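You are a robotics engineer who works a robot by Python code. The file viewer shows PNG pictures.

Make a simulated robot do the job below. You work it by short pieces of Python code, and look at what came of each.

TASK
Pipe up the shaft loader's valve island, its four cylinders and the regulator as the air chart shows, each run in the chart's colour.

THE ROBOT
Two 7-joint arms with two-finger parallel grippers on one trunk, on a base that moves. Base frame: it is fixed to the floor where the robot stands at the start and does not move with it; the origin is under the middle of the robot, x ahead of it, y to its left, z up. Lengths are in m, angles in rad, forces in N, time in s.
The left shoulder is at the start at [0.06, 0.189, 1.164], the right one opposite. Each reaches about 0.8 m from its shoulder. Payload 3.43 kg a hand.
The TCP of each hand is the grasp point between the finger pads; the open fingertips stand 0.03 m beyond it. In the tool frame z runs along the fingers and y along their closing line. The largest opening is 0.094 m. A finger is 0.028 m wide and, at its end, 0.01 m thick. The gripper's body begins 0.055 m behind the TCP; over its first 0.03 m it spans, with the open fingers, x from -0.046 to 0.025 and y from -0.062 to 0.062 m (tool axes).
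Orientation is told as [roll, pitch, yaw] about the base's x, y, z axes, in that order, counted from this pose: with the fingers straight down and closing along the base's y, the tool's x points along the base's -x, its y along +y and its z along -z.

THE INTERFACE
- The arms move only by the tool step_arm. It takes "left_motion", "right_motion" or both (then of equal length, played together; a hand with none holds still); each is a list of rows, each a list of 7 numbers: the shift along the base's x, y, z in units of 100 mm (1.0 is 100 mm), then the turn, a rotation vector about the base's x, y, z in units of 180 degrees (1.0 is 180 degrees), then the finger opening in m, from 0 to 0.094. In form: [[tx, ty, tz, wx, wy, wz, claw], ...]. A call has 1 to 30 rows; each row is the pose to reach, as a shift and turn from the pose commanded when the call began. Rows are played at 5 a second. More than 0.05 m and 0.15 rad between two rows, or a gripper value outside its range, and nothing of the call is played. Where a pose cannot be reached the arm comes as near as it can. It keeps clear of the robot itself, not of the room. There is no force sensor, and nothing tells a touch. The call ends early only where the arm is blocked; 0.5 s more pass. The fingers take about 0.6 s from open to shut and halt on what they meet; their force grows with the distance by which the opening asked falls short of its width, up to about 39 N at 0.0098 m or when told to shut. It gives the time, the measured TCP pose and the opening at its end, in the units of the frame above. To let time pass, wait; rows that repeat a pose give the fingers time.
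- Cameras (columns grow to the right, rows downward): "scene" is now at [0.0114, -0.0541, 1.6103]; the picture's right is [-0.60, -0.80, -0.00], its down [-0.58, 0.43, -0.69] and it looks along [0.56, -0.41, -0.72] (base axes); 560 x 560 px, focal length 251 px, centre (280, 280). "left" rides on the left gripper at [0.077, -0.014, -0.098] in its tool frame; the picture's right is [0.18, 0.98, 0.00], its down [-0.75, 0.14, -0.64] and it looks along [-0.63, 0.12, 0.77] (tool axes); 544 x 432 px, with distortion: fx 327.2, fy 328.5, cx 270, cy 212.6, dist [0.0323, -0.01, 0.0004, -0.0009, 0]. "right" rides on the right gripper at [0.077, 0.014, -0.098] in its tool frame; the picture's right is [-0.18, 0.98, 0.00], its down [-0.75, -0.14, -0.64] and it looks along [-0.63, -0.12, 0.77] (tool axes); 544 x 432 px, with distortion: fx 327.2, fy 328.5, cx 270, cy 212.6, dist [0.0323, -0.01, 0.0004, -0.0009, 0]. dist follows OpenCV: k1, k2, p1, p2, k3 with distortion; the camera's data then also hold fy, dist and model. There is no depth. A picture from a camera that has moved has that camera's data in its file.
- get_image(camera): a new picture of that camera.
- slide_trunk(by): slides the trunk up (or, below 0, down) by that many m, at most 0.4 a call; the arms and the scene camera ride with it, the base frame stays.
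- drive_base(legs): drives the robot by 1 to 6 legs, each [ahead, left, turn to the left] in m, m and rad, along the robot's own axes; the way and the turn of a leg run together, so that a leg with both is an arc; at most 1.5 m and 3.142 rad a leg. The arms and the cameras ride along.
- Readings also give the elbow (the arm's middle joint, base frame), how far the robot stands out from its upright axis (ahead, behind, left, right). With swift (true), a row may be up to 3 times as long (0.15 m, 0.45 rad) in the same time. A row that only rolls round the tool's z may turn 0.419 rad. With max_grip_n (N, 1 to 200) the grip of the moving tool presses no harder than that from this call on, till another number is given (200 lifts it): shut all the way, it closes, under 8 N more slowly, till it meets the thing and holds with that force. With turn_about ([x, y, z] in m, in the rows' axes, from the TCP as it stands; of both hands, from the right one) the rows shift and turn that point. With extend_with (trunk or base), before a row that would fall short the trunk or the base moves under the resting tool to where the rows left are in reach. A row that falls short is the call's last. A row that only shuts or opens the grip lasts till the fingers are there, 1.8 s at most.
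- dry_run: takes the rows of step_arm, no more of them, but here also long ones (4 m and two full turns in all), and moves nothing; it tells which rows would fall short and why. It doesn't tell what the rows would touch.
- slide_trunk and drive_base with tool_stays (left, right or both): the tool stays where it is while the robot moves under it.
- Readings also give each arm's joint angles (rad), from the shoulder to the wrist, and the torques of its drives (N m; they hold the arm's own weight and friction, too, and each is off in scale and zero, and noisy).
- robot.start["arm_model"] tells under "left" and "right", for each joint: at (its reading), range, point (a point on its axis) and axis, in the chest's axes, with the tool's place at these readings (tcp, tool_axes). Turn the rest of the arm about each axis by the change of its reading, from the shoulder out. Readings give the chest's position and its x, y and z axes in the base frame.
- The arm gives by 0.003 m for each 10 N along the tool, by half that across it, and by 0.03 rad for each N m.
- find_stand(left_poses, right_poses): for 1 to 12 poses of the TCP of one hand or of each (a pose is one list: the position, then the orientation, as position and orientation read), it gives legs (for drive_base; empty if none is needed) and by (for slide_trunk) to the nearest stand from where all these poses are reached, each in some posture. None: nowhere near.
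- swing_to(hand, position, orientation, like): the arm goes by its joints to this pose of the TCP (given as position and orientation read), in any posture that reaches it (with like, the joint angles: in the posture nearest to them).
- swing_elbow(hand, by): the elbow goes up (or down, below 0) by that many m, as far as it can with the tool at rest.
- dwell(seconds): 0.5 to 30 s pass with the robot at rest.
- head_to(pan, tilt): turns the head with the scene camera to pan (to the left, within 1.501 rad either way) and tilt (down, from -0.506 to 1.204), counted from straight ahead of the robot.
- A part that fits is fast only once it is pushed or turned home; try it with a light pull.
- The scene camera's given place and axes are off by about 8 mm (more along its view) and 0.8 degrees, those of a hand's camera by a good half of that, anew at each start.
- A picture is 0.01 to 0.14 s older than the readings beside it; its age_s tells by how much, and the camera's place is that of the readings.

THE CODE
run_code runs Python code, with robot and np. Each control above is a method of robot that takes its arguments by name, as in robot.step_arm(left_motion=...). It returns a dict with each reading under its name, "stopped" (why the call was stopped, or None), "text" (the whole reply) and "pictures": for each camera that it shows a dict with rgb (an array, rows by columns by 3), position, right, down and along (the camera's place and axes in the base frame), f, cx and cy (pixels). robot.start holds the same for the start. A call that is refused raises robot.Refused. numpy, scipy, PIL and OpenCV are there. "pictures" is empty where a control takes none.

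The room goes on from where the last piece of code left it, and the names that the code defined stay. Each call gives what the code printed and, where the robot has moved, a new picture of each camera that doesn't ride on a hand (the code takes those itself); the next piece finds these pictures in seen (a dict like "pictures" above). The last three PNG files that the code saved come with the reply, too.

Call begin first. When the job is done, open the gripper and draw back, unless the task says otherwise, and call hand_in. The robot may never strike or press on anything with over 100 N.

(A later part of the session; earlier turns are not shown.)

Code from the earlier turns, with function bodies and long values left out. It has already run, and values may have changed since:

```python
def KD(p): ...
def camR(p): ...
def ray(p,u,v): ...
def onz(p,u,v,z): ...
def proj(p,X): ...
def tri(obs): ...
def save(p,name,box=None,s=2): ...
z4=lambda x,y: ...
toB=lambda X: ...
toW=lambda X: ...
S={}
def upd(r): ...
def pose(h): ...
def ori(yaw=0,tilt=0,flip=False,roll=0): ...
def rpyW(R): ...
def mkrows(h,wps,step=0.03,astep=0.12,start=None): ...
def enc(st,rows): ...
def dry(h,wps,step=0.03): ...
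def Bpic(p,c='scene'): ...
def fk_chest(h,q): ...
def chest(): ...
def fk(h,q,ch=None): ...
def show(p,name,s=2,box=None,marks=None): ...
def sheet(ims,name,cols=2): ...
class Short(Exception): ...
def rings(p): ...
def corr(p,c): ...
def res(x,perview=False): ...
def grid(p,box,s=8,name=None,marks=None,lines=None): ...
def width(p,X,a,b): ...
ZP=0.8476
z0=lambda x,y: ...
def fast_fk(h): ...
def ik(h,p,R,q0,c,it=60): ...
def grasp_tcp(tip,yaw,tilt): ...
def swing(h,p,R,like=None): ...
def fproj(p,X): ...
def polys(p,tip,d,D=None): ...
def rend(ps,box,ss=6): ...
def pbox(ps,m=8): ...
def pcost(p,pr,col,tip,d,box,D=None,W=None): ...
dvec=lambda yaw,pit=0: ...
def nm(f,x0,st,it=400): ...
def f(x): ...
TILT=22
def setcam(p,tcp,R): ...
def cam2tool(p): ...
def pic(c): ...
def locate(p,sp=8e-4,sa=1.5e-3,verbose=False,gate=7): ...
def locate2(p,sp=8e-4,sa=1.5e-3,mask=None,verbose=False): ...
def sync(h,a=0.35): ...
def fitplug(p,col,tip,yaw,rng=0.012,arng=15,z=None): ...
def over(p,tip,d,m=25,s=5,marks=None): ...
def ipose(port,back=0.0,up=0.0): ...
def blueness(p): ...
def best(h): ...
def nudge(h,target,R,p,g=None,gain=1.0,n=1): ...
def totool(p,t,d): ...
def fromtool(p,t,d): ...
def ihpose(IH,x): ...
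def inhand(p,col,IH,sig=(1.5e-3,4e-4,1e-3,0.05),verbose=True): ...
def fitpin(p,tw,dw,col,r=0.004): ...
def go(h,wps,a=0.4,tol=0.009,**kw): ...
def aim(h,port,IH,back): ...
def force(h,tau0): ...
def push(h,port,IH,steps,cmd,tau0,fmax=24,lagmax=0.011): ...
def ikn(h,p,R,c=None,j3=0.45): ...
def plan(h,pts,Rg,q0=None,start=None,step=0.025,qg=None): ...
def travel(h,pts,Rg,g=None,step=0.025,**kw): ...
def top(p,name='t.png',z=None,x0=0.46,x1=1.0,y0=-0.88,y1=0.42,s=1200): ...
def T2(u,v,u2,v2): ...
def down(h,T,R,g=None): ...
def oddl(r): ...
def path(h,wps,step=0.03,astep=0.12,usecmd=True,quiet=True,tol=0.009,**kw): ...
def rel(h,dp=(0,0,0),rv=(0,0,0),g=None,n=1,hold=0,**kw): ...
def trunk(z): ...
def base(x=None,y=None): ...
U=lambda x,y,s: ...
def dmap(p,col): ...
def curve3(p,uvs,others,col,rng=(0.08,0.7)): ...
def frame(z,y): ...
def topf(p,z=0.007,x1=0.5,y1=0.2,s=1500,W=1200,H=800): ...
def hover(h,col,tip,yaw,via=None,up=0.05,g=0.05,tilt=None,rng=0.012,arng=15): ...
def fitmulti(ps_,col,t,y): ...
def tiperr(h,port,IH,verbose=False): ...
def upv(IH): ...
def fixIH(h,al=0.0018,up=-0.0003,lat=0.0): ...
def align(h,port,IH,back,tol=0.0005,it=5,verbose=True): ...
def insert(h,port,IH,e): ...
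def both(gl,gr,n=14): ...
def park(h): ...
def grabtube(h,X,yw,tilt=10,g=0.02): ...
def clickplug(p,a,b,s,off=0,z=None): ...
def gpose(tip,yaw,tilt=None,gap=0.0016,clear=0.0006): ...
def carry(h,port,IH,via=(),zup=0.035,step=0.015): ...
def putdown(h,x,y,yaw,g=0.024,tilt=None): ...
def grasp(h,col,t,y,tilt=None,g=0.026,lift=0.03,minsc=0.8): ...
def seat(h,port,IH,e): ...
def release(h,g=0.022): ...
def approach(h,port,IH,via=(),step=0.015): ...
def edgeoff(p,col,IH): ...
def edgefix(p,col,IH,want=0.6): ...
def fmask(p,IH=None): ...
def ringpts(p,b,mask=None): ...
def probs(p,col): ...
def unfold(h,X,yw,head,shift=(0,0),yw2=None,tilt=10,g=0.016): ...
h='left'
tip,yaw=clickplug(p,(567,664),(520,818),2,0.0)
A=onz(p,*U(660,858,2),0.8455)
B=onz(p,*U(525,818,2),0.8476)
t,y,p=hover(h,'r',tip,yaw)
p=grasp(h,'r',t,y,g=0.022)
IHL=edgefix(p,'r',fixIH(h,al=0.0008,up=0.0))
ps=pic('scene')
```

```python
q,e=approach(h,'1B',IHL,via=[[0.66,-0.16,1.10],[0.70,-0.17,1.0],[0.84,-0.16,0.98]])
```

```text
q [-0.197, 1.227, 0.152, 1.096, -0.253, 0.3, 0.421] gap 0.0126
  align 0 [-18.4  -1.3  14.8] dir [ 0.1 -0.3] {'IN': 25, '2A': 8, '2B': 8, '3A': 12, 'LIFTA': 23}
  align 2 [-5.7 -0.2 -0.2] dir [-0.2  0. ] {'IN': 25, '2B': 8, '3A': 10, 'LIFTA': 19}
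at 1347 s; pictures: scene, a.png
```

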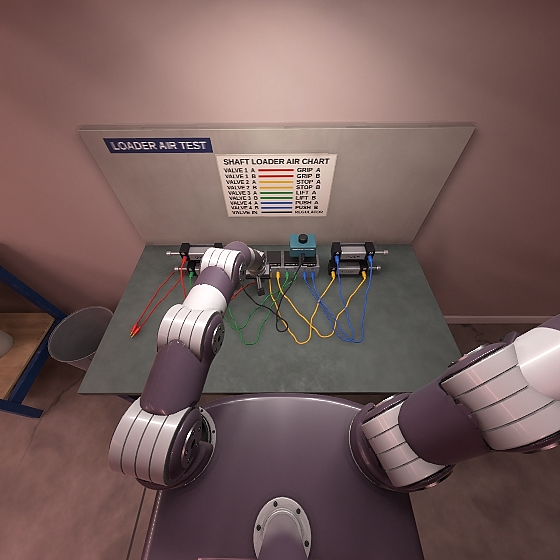

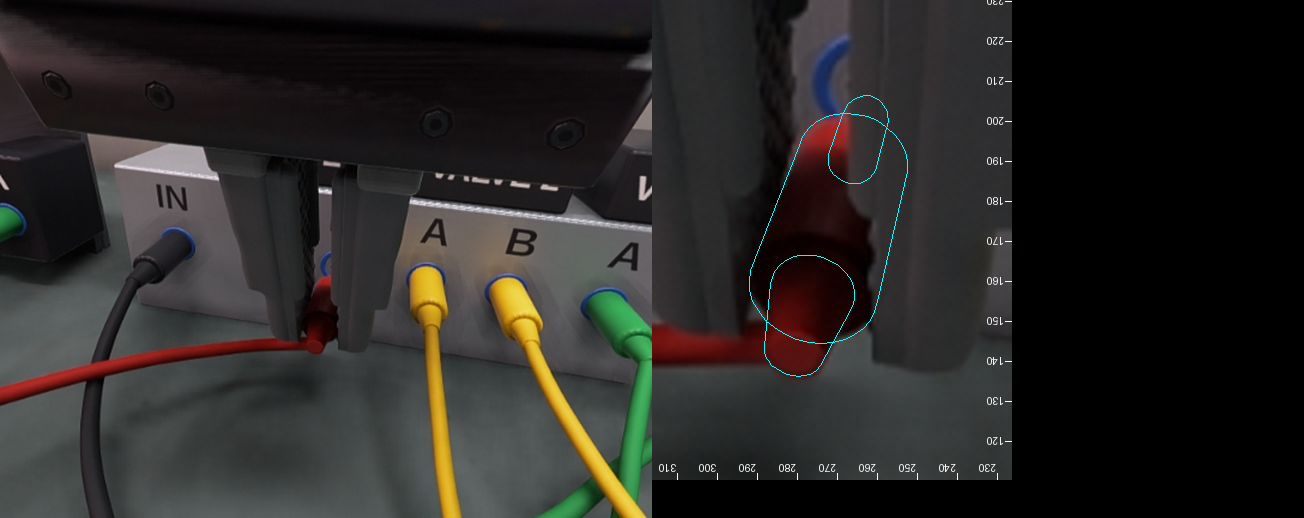

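```python
seat(h,'1B',IHL,e)
p=pic('left');show(p,'c.png',1.5)
rel('left',(-0.04,0,0.07),n=3);park('left')
base(x=0.275,y=-0.02)
ps=pic('scene');top(ps,'a.png',x0=0.48,x1=1.08,y0=-0.35,y1=0.42,s=1500)
```

```text
cmd 3.0 tip [ 3.3 -0.1 -0.2] F [ 2. -1. -2.] gap 0.0126
  cmd 6.0 tip [ 4.9 -0.  -0.2] F [ 4. -1. -3.] gap 0.0126
  cmd 9.0 tip [ 8.  -0.  -0.2] F [ 3. -2. -1.] gap 0.0126
  cmd 12.0 tip [ 8.9 -0.  -0.2] F [ 6. -0. -3.] gap 0.0126
  cmd 15.0 tip [ 9.9 -0.  -0.2] F [ 8. -1. -1.] gap 0.0126
  cmd 18.0 tip [13.8  0.  -0.2] F [ 7.  0. -1.] gap 0.0126
  cmd 21.0 tip [14.6 -0.  -0.3] F [9. 1. 2.] gap 0.0126
  cmd 24.0 tip [14.6  0.  -0.4] F [14.  2.  0.] gap 0.0126
  cmd 16.6 tip [14.6  0.1 -0.5] F [4. 1. 1.] gap 0.0126
  cmd 14.6 tip [14.6  0.1 -0.4] F [-1.  0.  2.] gap 0.0126
  cmd 12.6 tip [14.5  0.  -0.3] F [-2. -2.  0.] gap 0.0126
  cmd 10.6 tip [14.5  0.1 -0.3] F [-5. -3.  1.] gap 0.0126
  deepest 14.6, under pull 14.5 (F -5)
base [ 0.2745 -0.0151  1.2566] 0.2 None
at 1364 s; pictures: scene, b.png, c.png, a.png
```

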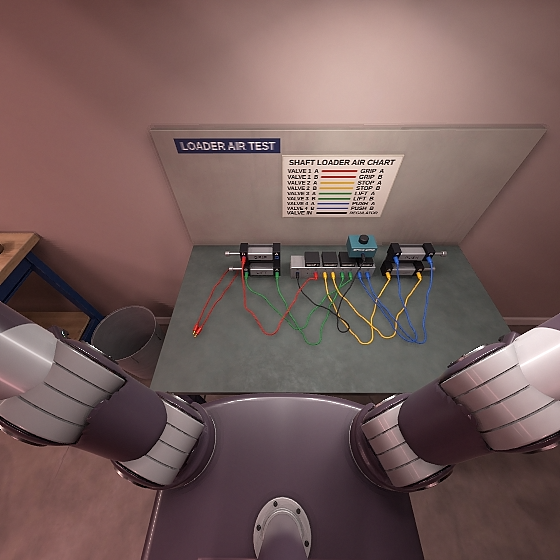

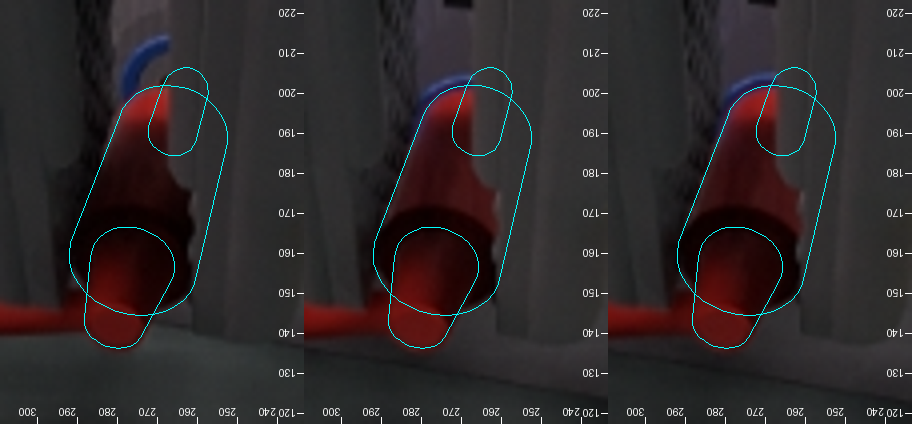

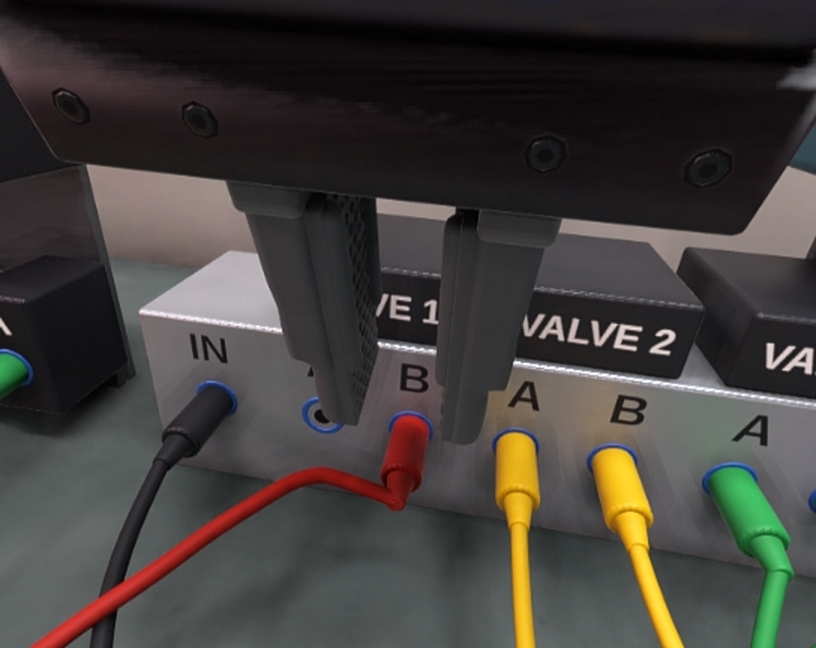

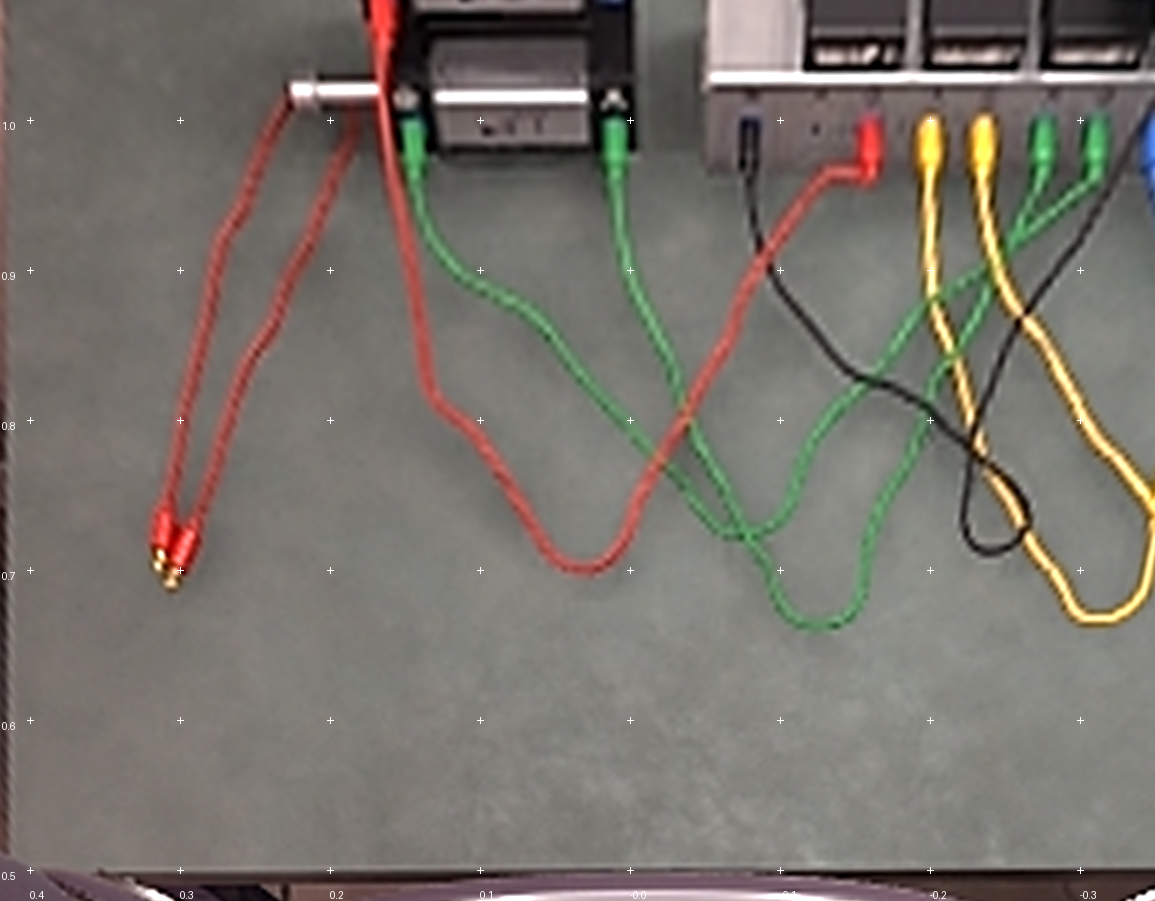

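```python
h='left'
travel(h,[[0.66,0.12,1.05],[0.725,0.005,0.93]],ori(-27,10),g=0.04,step=0.035)
p=pic('left'); show(p,'a.png',2);print(S['left_joint angles'])
```

```text
wrist: [-0.405, 0.935, 0.208, 1.745, 0.136, 0.079, -0.202] planned min j6 0.04
[-0.405, 0.935, 0.208, 1.745, 0.136, 0.079, -0.202]
at 1368 s; pictures: scene, a.png
```

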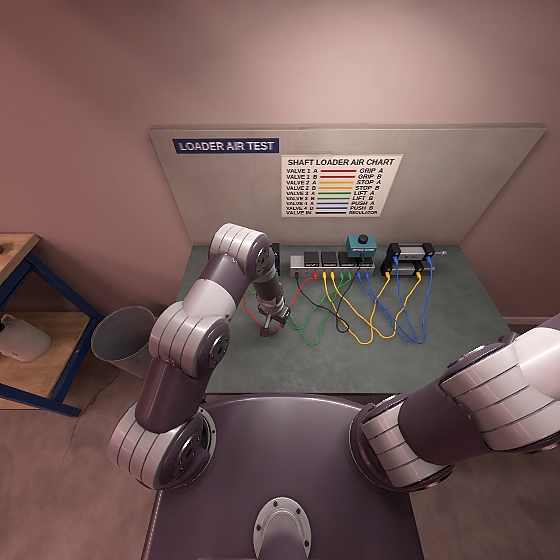

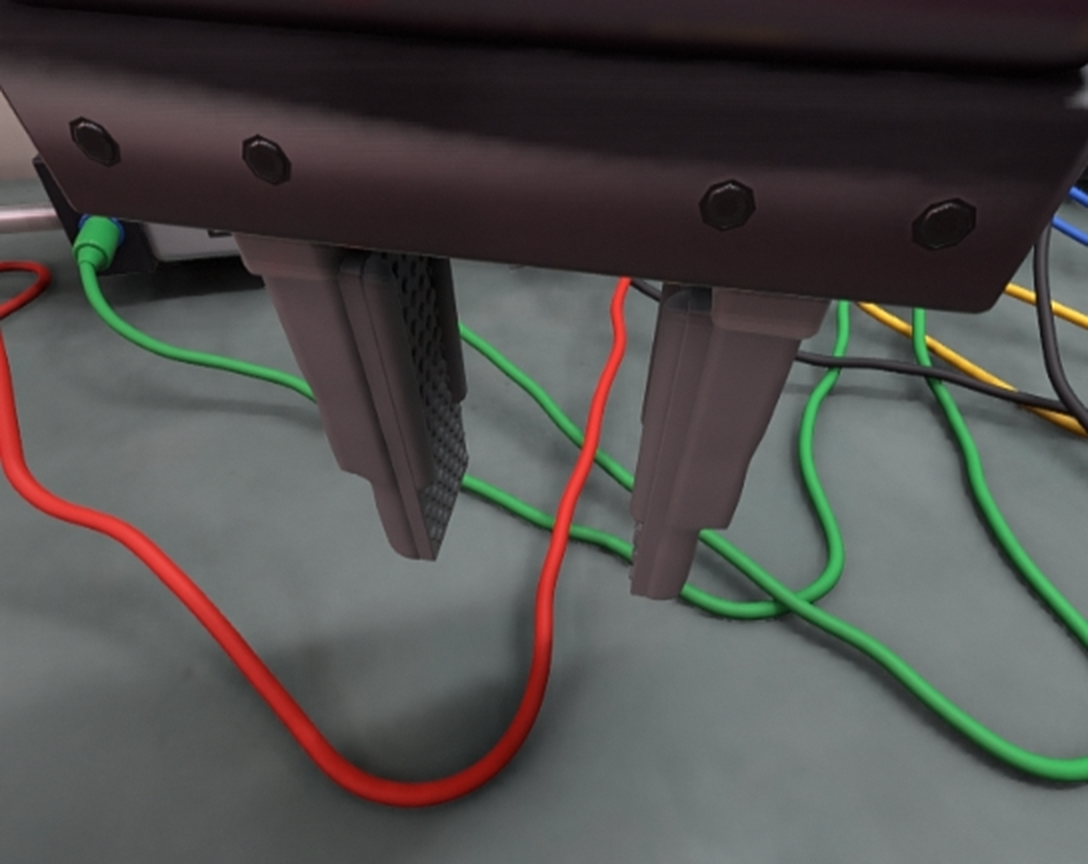

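```python
A=onz(p,*U(546,600,2),0.854);B=onz(p,*U(541,665,2),0.852);print(A,B)
yw=np.degrees(np.arctan2(A[1]-B[1],A[0]-B[0]));print(yw)
X=(A+B)/2
J1=np.array([0.936,-0.154,0.88]);print('dist now',np.linalg.norm(X-J1))
T,R=grabtube(h,X,yw,22,g=0.022)
d0=np.linalg.norm((X-J1)[:2])+0.006
Xn=J1[:2]+d0*np.array([np.cos(np.radians(163)),np.sin(np.radians(163))]);print(Xn)
Tn=T+[Xn[0]-X[0],Xn[1]-X[1],0.008]
go(h,[(T+[0,0,0.012],R),(Tn+[0,0,0.004],ori(yw+14,22))],step=0.008)
ps=pic('scene');a=show(ps,None,5,box=(220,240,360,360))
rel(h,g=0.02);rel(h,(0,0,0.06),n=4)
travel(h,[[0.74,0.15,1.03],[0.79,0.27,0.93]],ori(-20,12),g=0.04,step=0.035)
ps=pic('scene');b=show(ps,None,5,box=(220,240,360,360));sheet([a,b],'b.png',2)
p=pic('left'); show(p,'a.png',2);print(S['left_joint angles'])
```

```text
[ 0.7404 -0.0041  0.854 ] [0.7225 0.0025 0.852 ]
-20.327306952775793
dist now 0.2569875785182464
gap 0.0039
[ 0.6859 -0.0775]
  wrist: [0.265, 0.749, 0.738, 1.147, 0.354, 0.36, -0.937] planned min j6 -0.19
[0.265, 0.749, 0.738, 1.147, 0.354, 0.36, -0.937]
at 1380 s; pictures: scene, b.png, a.png
```

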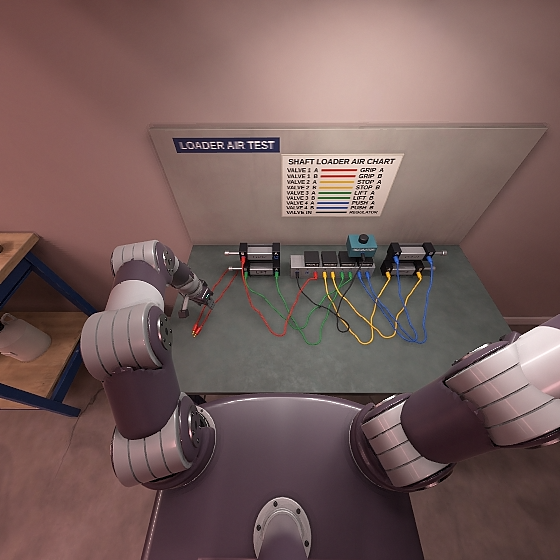

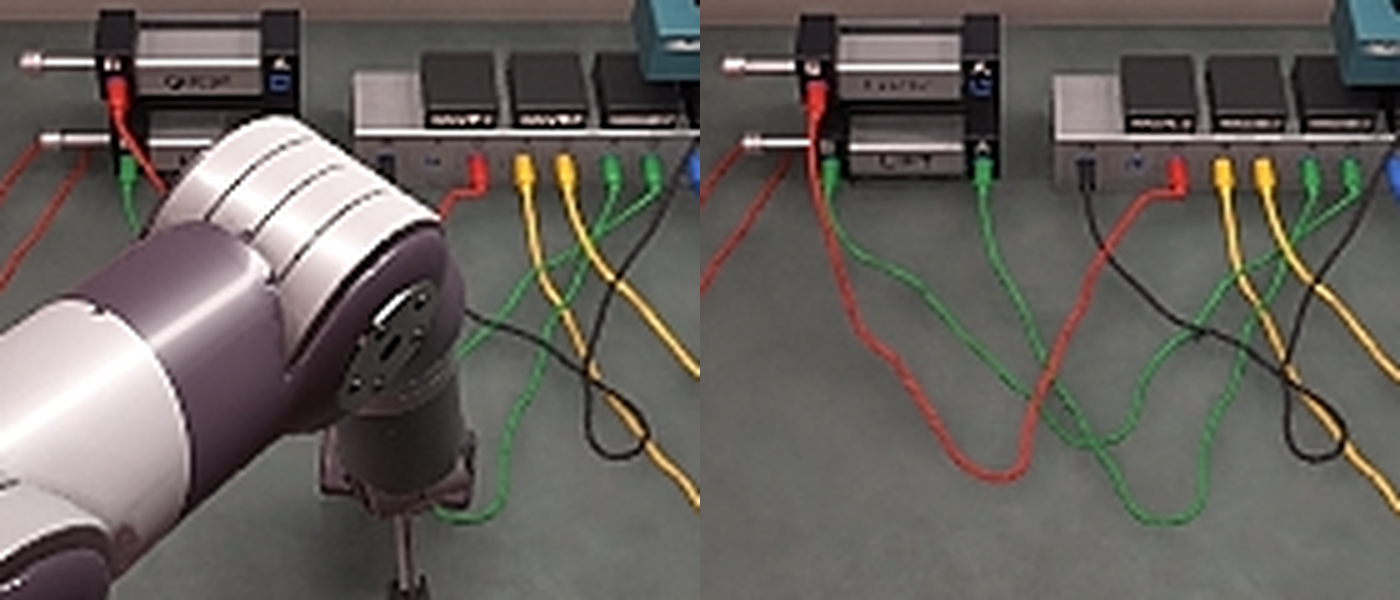

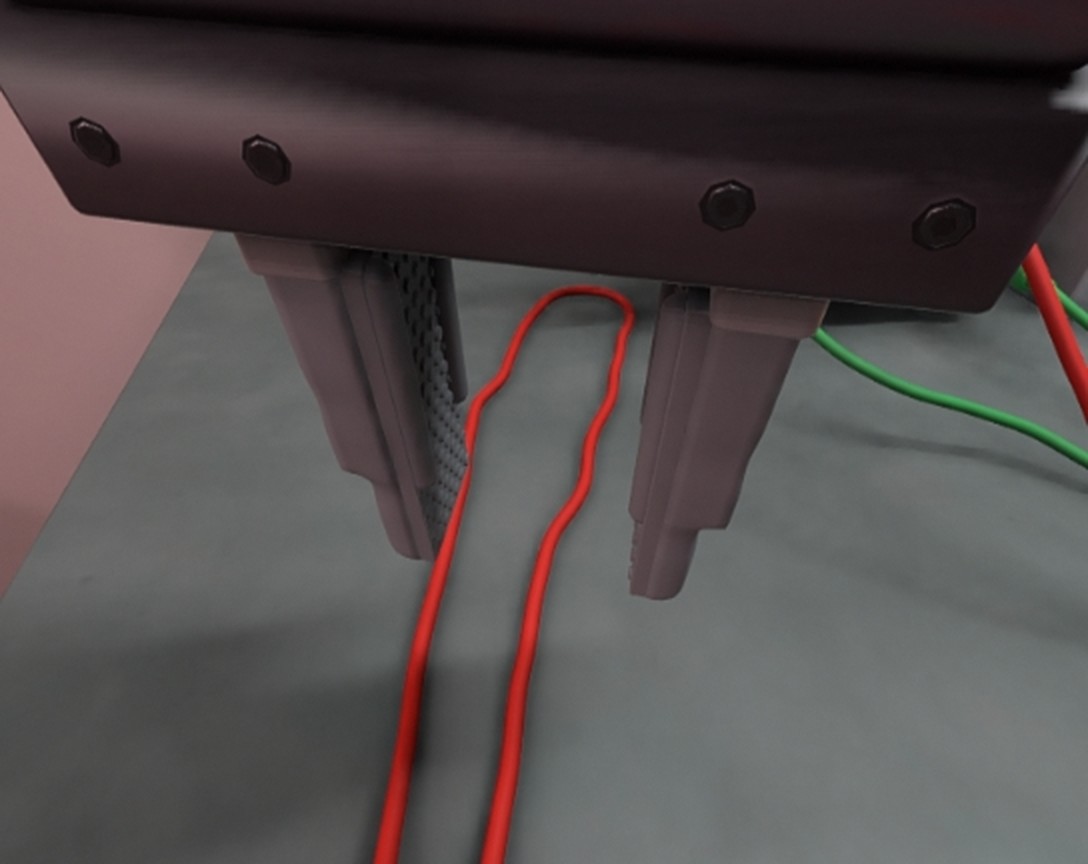

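```python
print(chest()[0])
for hh,P in [('left',(0.66,0.32)),('right',(0.63,0.12)),('right',(0.66,0.17)),('left',(0.66,0.17))]:
    out=[]
    for yw in (100,120,140,160,180,-160,-140,-120,-100):
        T_,R_=gpose(np.array([P[0],P[1],ZP]),yw);q_,ok=ikn(hh,T_,R_)
        out.append((yw,bool(ok),round(float(q_[5]),2),round(float(q_[6]),2)))
    print(hh,P,out)
```

```text
[ 0.2751 -0.0176  1.2545]
left (0.66, 0.32) [(100, True, 0.45, 2.65), (120, True, 0.54, 2.66), (140, True, 0.67, 2.7), (160, True, 0.79, 2.8), (180, True, 0.88, 2.94), (-160, False, 0.85, 3.0), (-140, True, 0.96, -3.0), (-120, True, 0.83, -2.85), (-100, True, 0.72, -2.73)]
right (0.63, 0.12) [(100, True, 0.39, -2.21), (120, True, 0.52, -2.31), (140, True, 0.7, -2.37), (160, True, 0.9, -2.48), (180, False, 0.96, -2.67), (-160, False, 0.96, -2.87), (-140, False, 0.96, -3.0), (-120, False, 0.96, 3.0), (-100, False, 0.96, 2.83)]
right (0.66, 0.17) [(100, True, 0.43, -1.96), (120, True, 0.63, -2.06), (140, True, 0.87, -2.18), (160, False, 0.96, -2.39), (180, False, 0.96, -2.62), (-160, False, 0.96, -2.84), (-140, False, 0.96, -3.0), (-120, False, 0.96, 3.0), (-100, False, 0.96, 2.82)]
left (0.66, 0.17) [(100, True, 0.51, 2.78), (120, True, 0.62, 2.8), (140, True, 0.71, 2.88), (160, True, 0.79, 3.0), (180, False, 0.72, -3.0), (-160, True, 0.78, -2.99), (-140, True, 0.71, -2.87), (-120, True, 0.61, -2.79), (-100, True, 0.51, -2.77)]
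at 1380 s; pictures: none, as the robot has not moved
```

```python
A=onz(p,*U(533,615,2),0.8435);B=onz(p,*U(520,690,2),0.8435);print(A,B)
yw=np.degrees(np.arctan2(A[1]-B[1],A[0]-B[0]));print(yw)
X=(A+B)/2
sh=np.array([0.705,0.245])-X[:2];print(sh)
Tn=unfold(h,X,yw,120,shift=sh,yw2=-15,tilt=12,g=0.015)
travel(h,[[0.66,0.30,1.05]],ori(20,12),step=0.035);park('left')
ps=pic('scene');top(ps,'a.png',x0=0.48,x1=1.08,y0=-0.35,y1=0.42,s=2000)
```

```text
[0.8119 0.2677 0.8435] [0.7885 0.2749 0.8435]
-16.957263240719605
[-0.0952 -0.0263]
gap 0.0039
  wrist: [1.121, 0.483, 0.119, 1.963, 0.127, 0.452, -0.541] planned min j6 0.03
at 1398 s; pictures: scene, a.png
```

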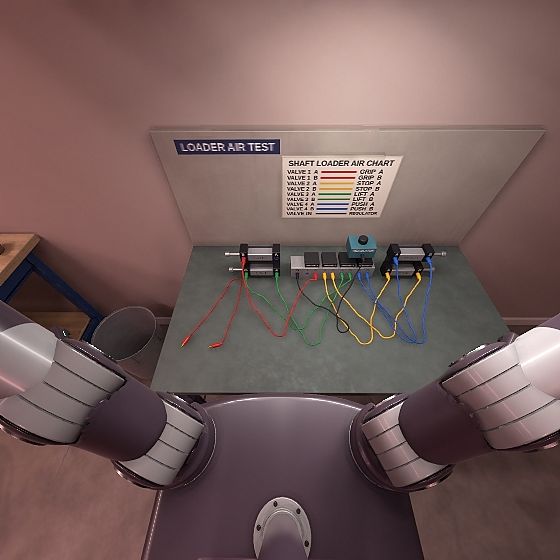

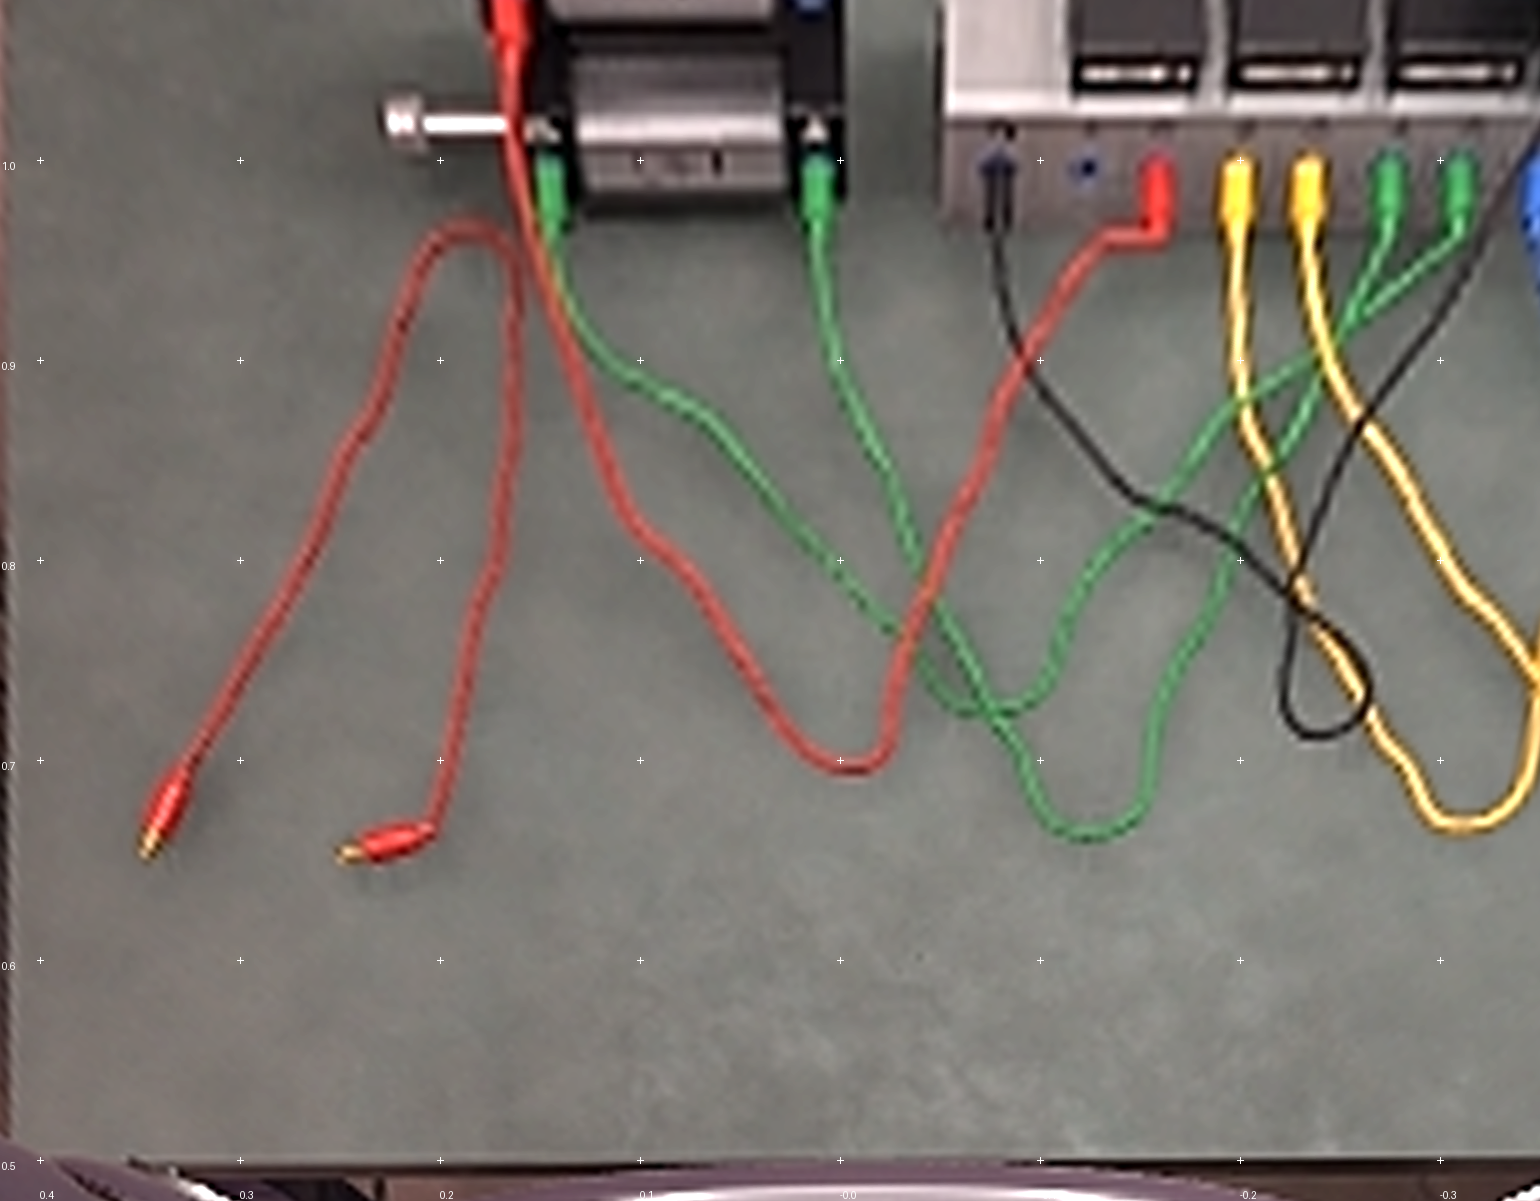

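```python
def PV(u,v,x1=1.08,y1=0.42,s=2000): return np.array([x1-v/s,y1-u/s,ZP])
tL=PV(142,860);rL=PV(187,770);yL=np.degrees(np.arctan2(*(tL-rL)[[1,0]]))
tR=PV(336,855);rR=PV(433,830);yR=np.degrees(np.arctan2(*(tR-rR)[[1,0]]));print(tL,yL,tR,yR)
print(ikn('right',*gpose(tR,yR)))
h='left'
t,y,p=hover(h,'r',tL,yL,via=[[0.62,0.38,1.03]])
```

```text
[0.65   0.349  0.8476] 153.434948822922 [0.6525 0.252  0.8476] 104.45242825109294
(array([-0.7773,  1.2049,  0.4632,  0.8651,  0.7138,  0.5195, -1.6566]), True)
hover [0.6514 0.3492 0.8476] 154.9 1.01 [0.278, 1.049, 0.23, 1.464, -0.4, 0.728, 2.745]
at 1402 s; pictures: scene, a.png
```

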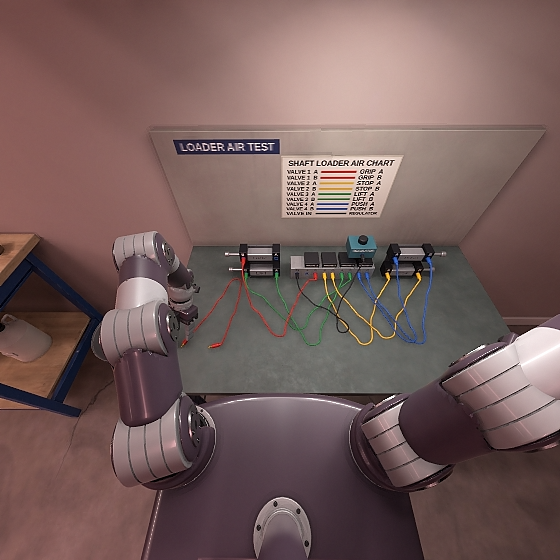

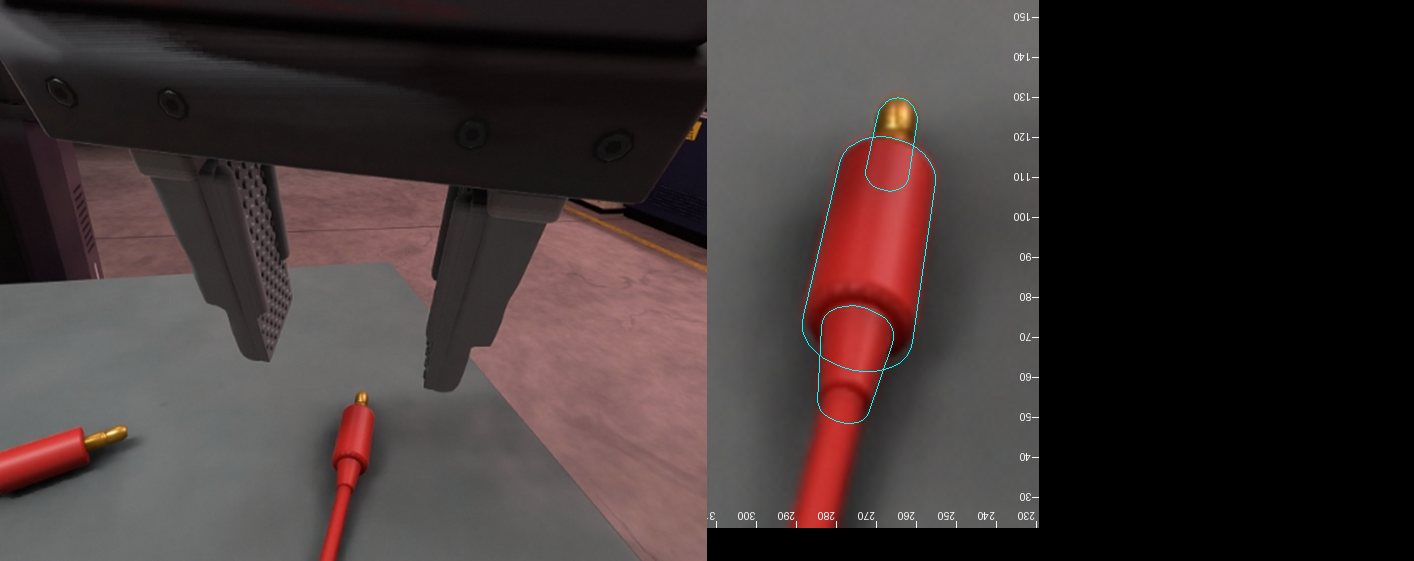

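```python
p=grasp(h,'r',t,y)
IHL=edgefix(p,'r',fixIH(h,al=0.0008,up=0.0))
travel(h,[[0.73,0.40,0.94],[0.79,0.46,1.0]],ori(110,TILT),step=0.012)
ps=pic('scene');top(ps,'a.png',x0=0.48,x1=1.08,y0=-0.35,y1=0.42,s=2000)
```

```text
fit [0.6516 0.3501 0.8476] 154.9 1.0 hand-goal mm [ 1.  -2.2 23.1]
  fit [0.652  0.3487 0.8476] 154.7 0.98 hand-goal mm [-1.5  1.3  1.6]
  fit [0.6515 0.3486 0.8476] 154.6 0.98 hand-goal mm [0.  0.1 0.3]
  gap 0.0119 0.0119 IH [-27.0651  -0.      40.0492] lat 0.1
  edge px [1.  1.1 1.  1.1 1.1 1.3]
at 1411 s; pictures: scene, b.png, a.png
```

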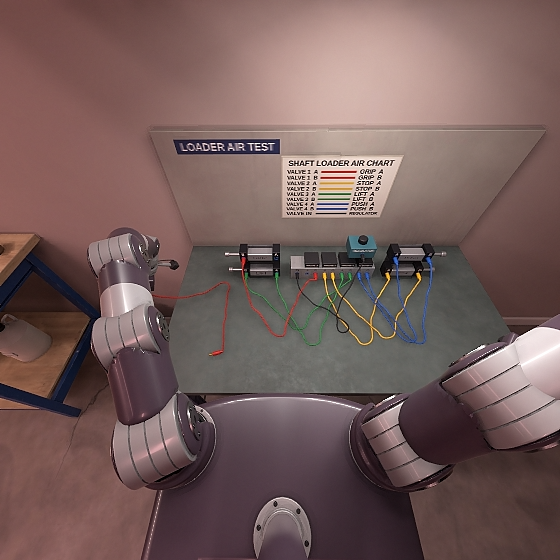

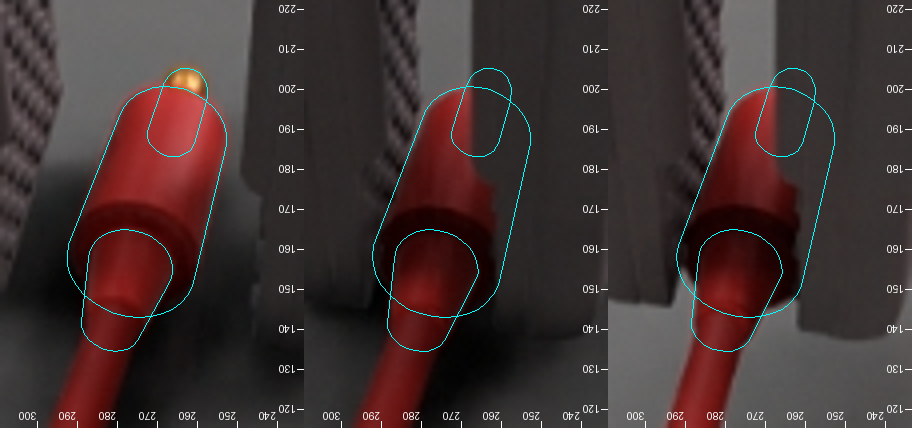

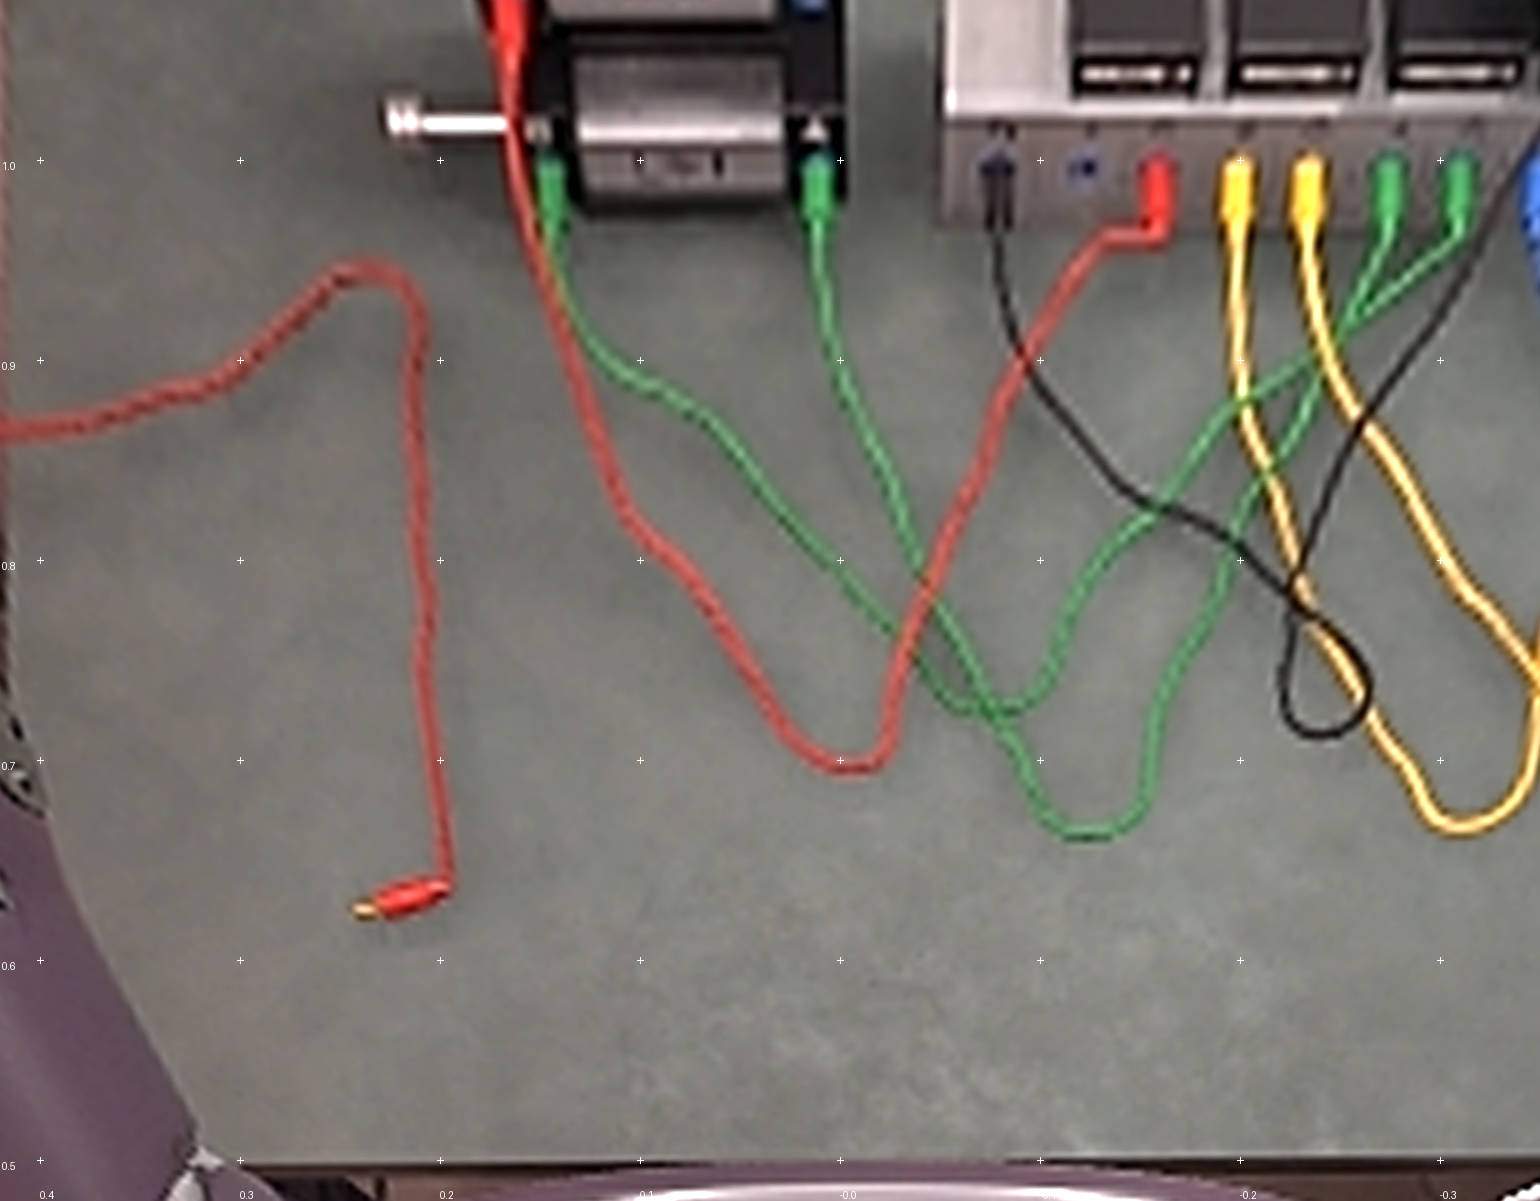

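```python
tR=PV(352,910);rR=PV(449,887);yR=np.degrees(np.arctan2(*(tR-rR)[[1,0]]));print(tR,yR)
h='right'
t,y,p=hover(h,'r',tR,yR,via=[[0.62,-0.25,1.08],[0.63,0.12,1.0]])
```

```text
[0.625  0.244  0.8476] 103.33924890336348
hover [0.6231 0.2451 0.8476] 105.8 1.01 [-0.808, 0.885, 0.733, 0.925, 0.717, 0.492, -1.611]
at 1418 s; pictures: scene, a.png
```

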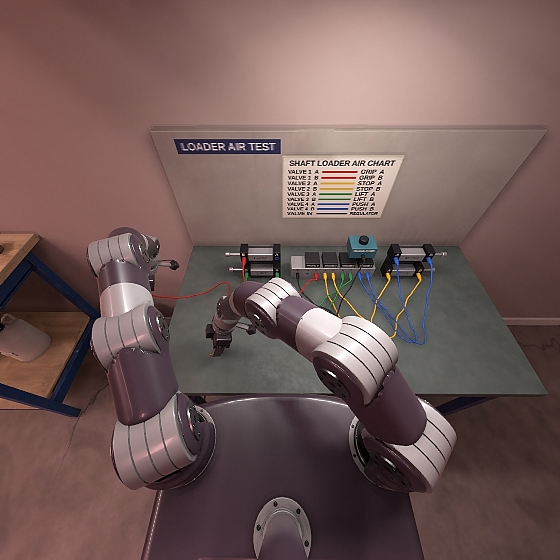

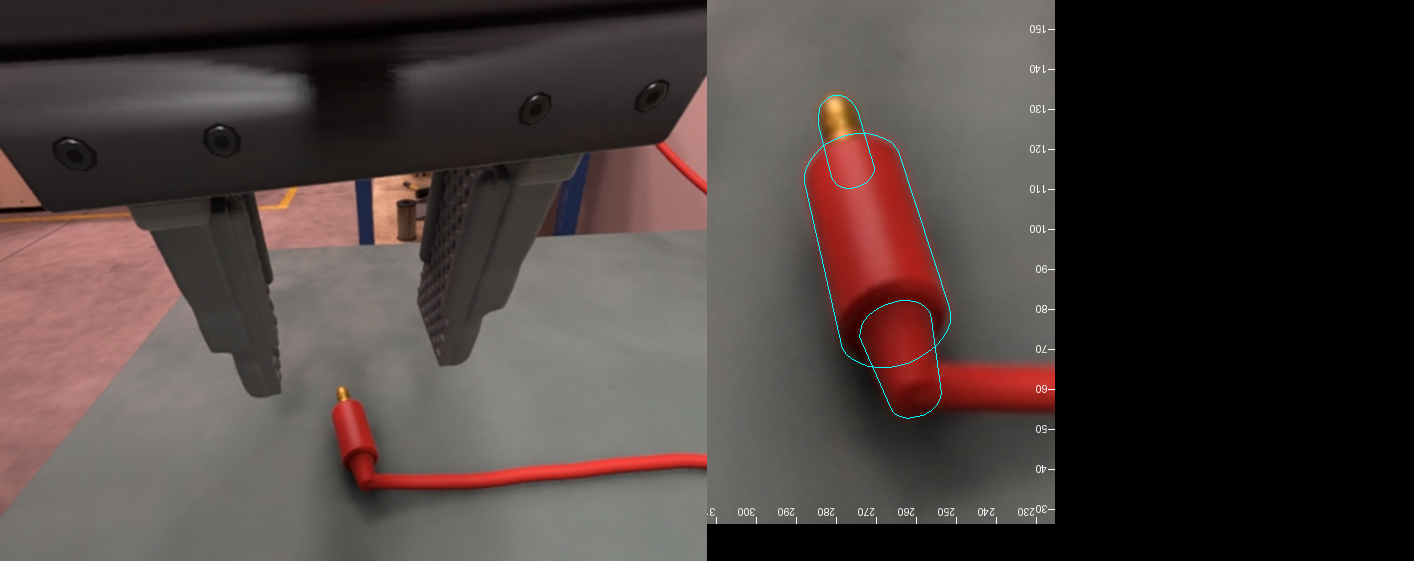

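```python
p=grasp(h,'r',t,y,g=0.024)
IHR=edgefix(p,'r',fixIH(h,al=0.0008,up=0.0))
travel('right',[[0.64,0.16,0.98],[0.64,0.08,1.08]],ori(85,TILT),step=0.02)
travel('left',[[0.68,0.44,1.17]],ori(70,TILT),step=0.02)
travel('right',[[0.66,0.03,1.20]],ori(5,TILT),step=0.02)
travel('left',[[0.66,0.40,1.20]],ori(5,TILT),step=0.02)
ps=pic('scene');show(ps,'a.png',4,box=(100,200,350,400))
```

```text
fit [0.6225 0.2443 0.8476] 105.8 1.0 hand-goal mm [ 1.3  1.3 22.5]
  fit [0.6225 0.2432 0.8476] 105.7 0.93 hand-goal mm [-1.   1.3  0.3]
  fit [0.6226 0.243  0.8476] 105.9 0.94 hand-goal mm [-0.6  0.2  0.2]
  gap 0.0125 0.0125 IH [-26.7425  -0.      39.8489] lat -0.4
  edge px [2.3 2.3 2.1 2.  2.  1.8]
at 1436 s; pictures: scene, b.png, a.png
```

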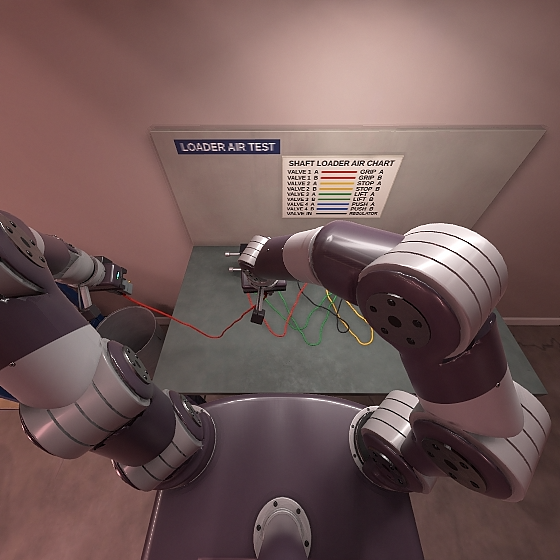

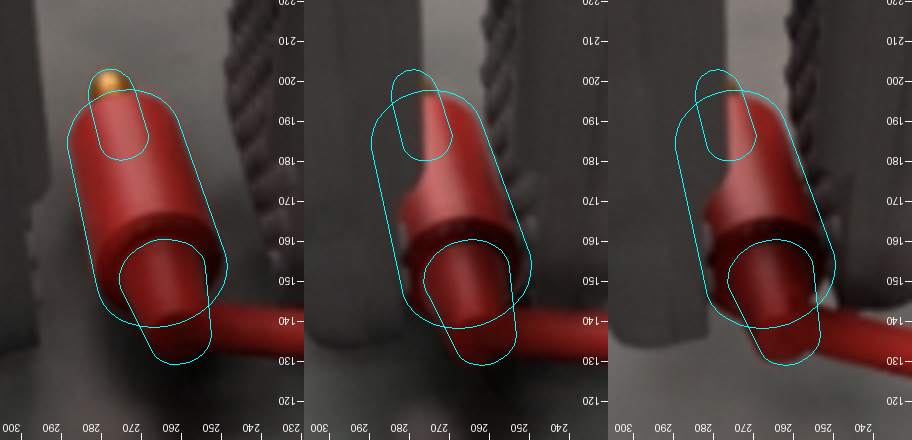

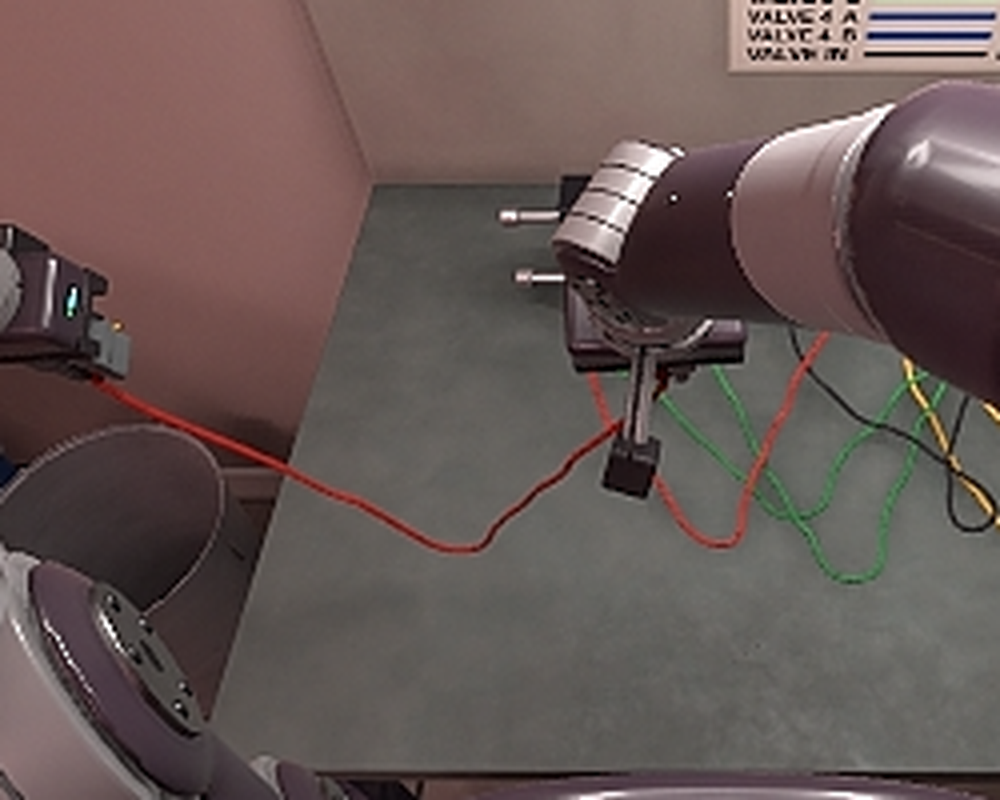

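```python
R0=ori(0,TILT)
both((np.array([0.66,0.22,1.20]),R0),(np.array([0.66,-0.13,1.20]),R0),n=10)
base(x=0.275,y=-0.06)
both((np.array([0.66,0.17,1.09]),R0),(np.array([0.66,-0.15,1.09]),R0),n=8)
both((np.array([0.78,0.17,1.07]),R0),(np.array([0.82,-0.13,1.0]),R0),n=12)
h='right'
T_,R_=aim(h,'1A',IHR,0.018)
travel(h,[T_+[-0.02,0,0.045]],R_,step=0.015)
p=pic('right');show(p,'a.png',2);print(S['right_joint angles'])
```

```text
base [ 0.2758 -0.0612  1.2594] 0.2 None
[-0.265, 1.018, 0.463, 1.012, -0.351, 0.291, 0.585]
at 1448 s; pictures: scene, a.png
```

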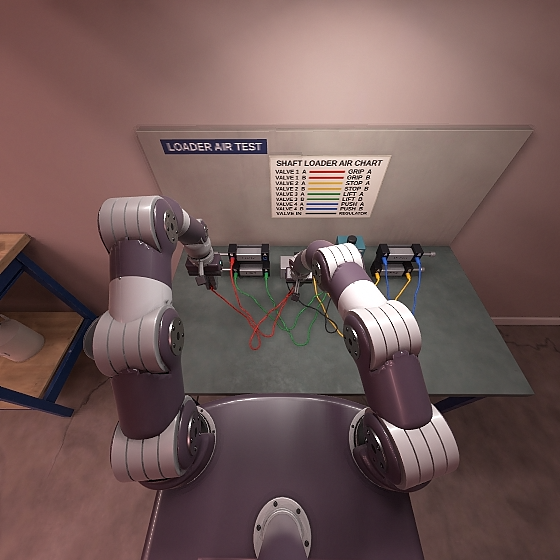

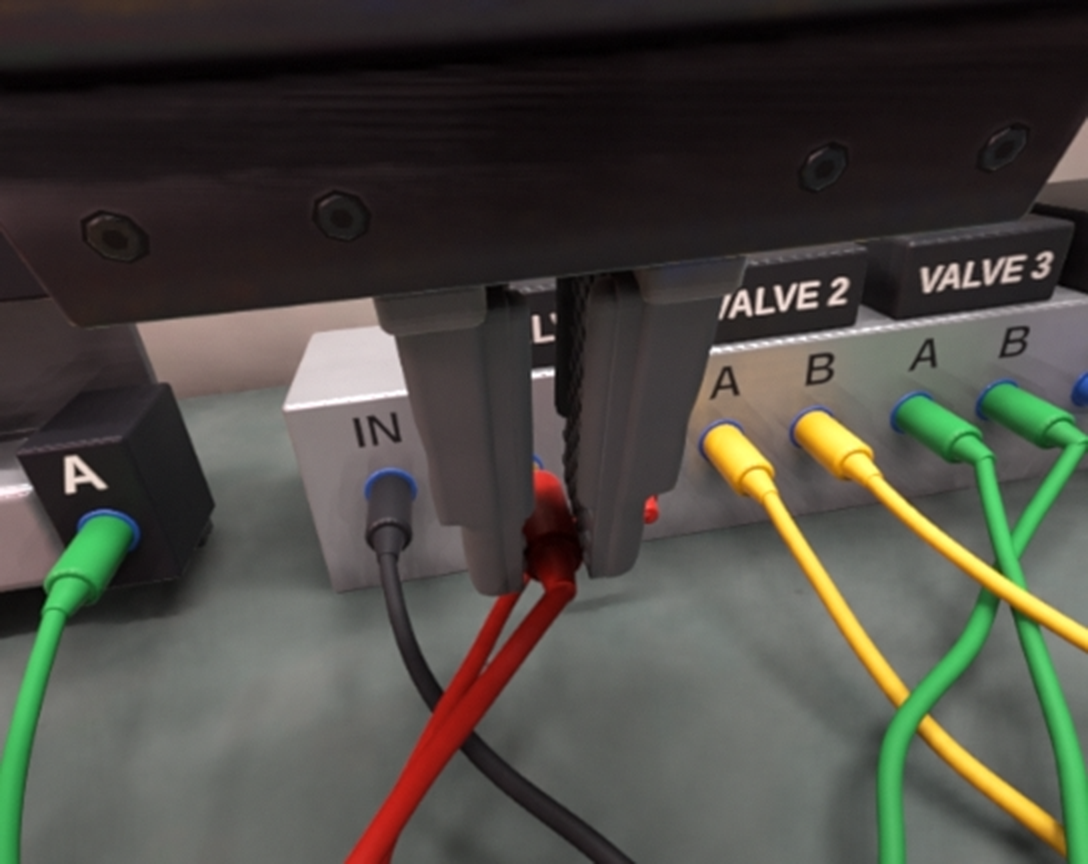

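```python
go(h,[(T_+[0,0,0.015],R_)],step=0.012)
q,e=align(h,'1A',IHR,0.006)
sheet([show(q,None,1.6),over(q,*fromtool(q,*IHR),s=4)],'a.png')
```

```text
align 0 [-17.2   1.9  17.6] dir [ 0.  10.8] {}
  align 3 [-5.  -0.2  0.1] dir [ 0.1 21.5] {}
at 1452 s; pictures: scene, a.png
```

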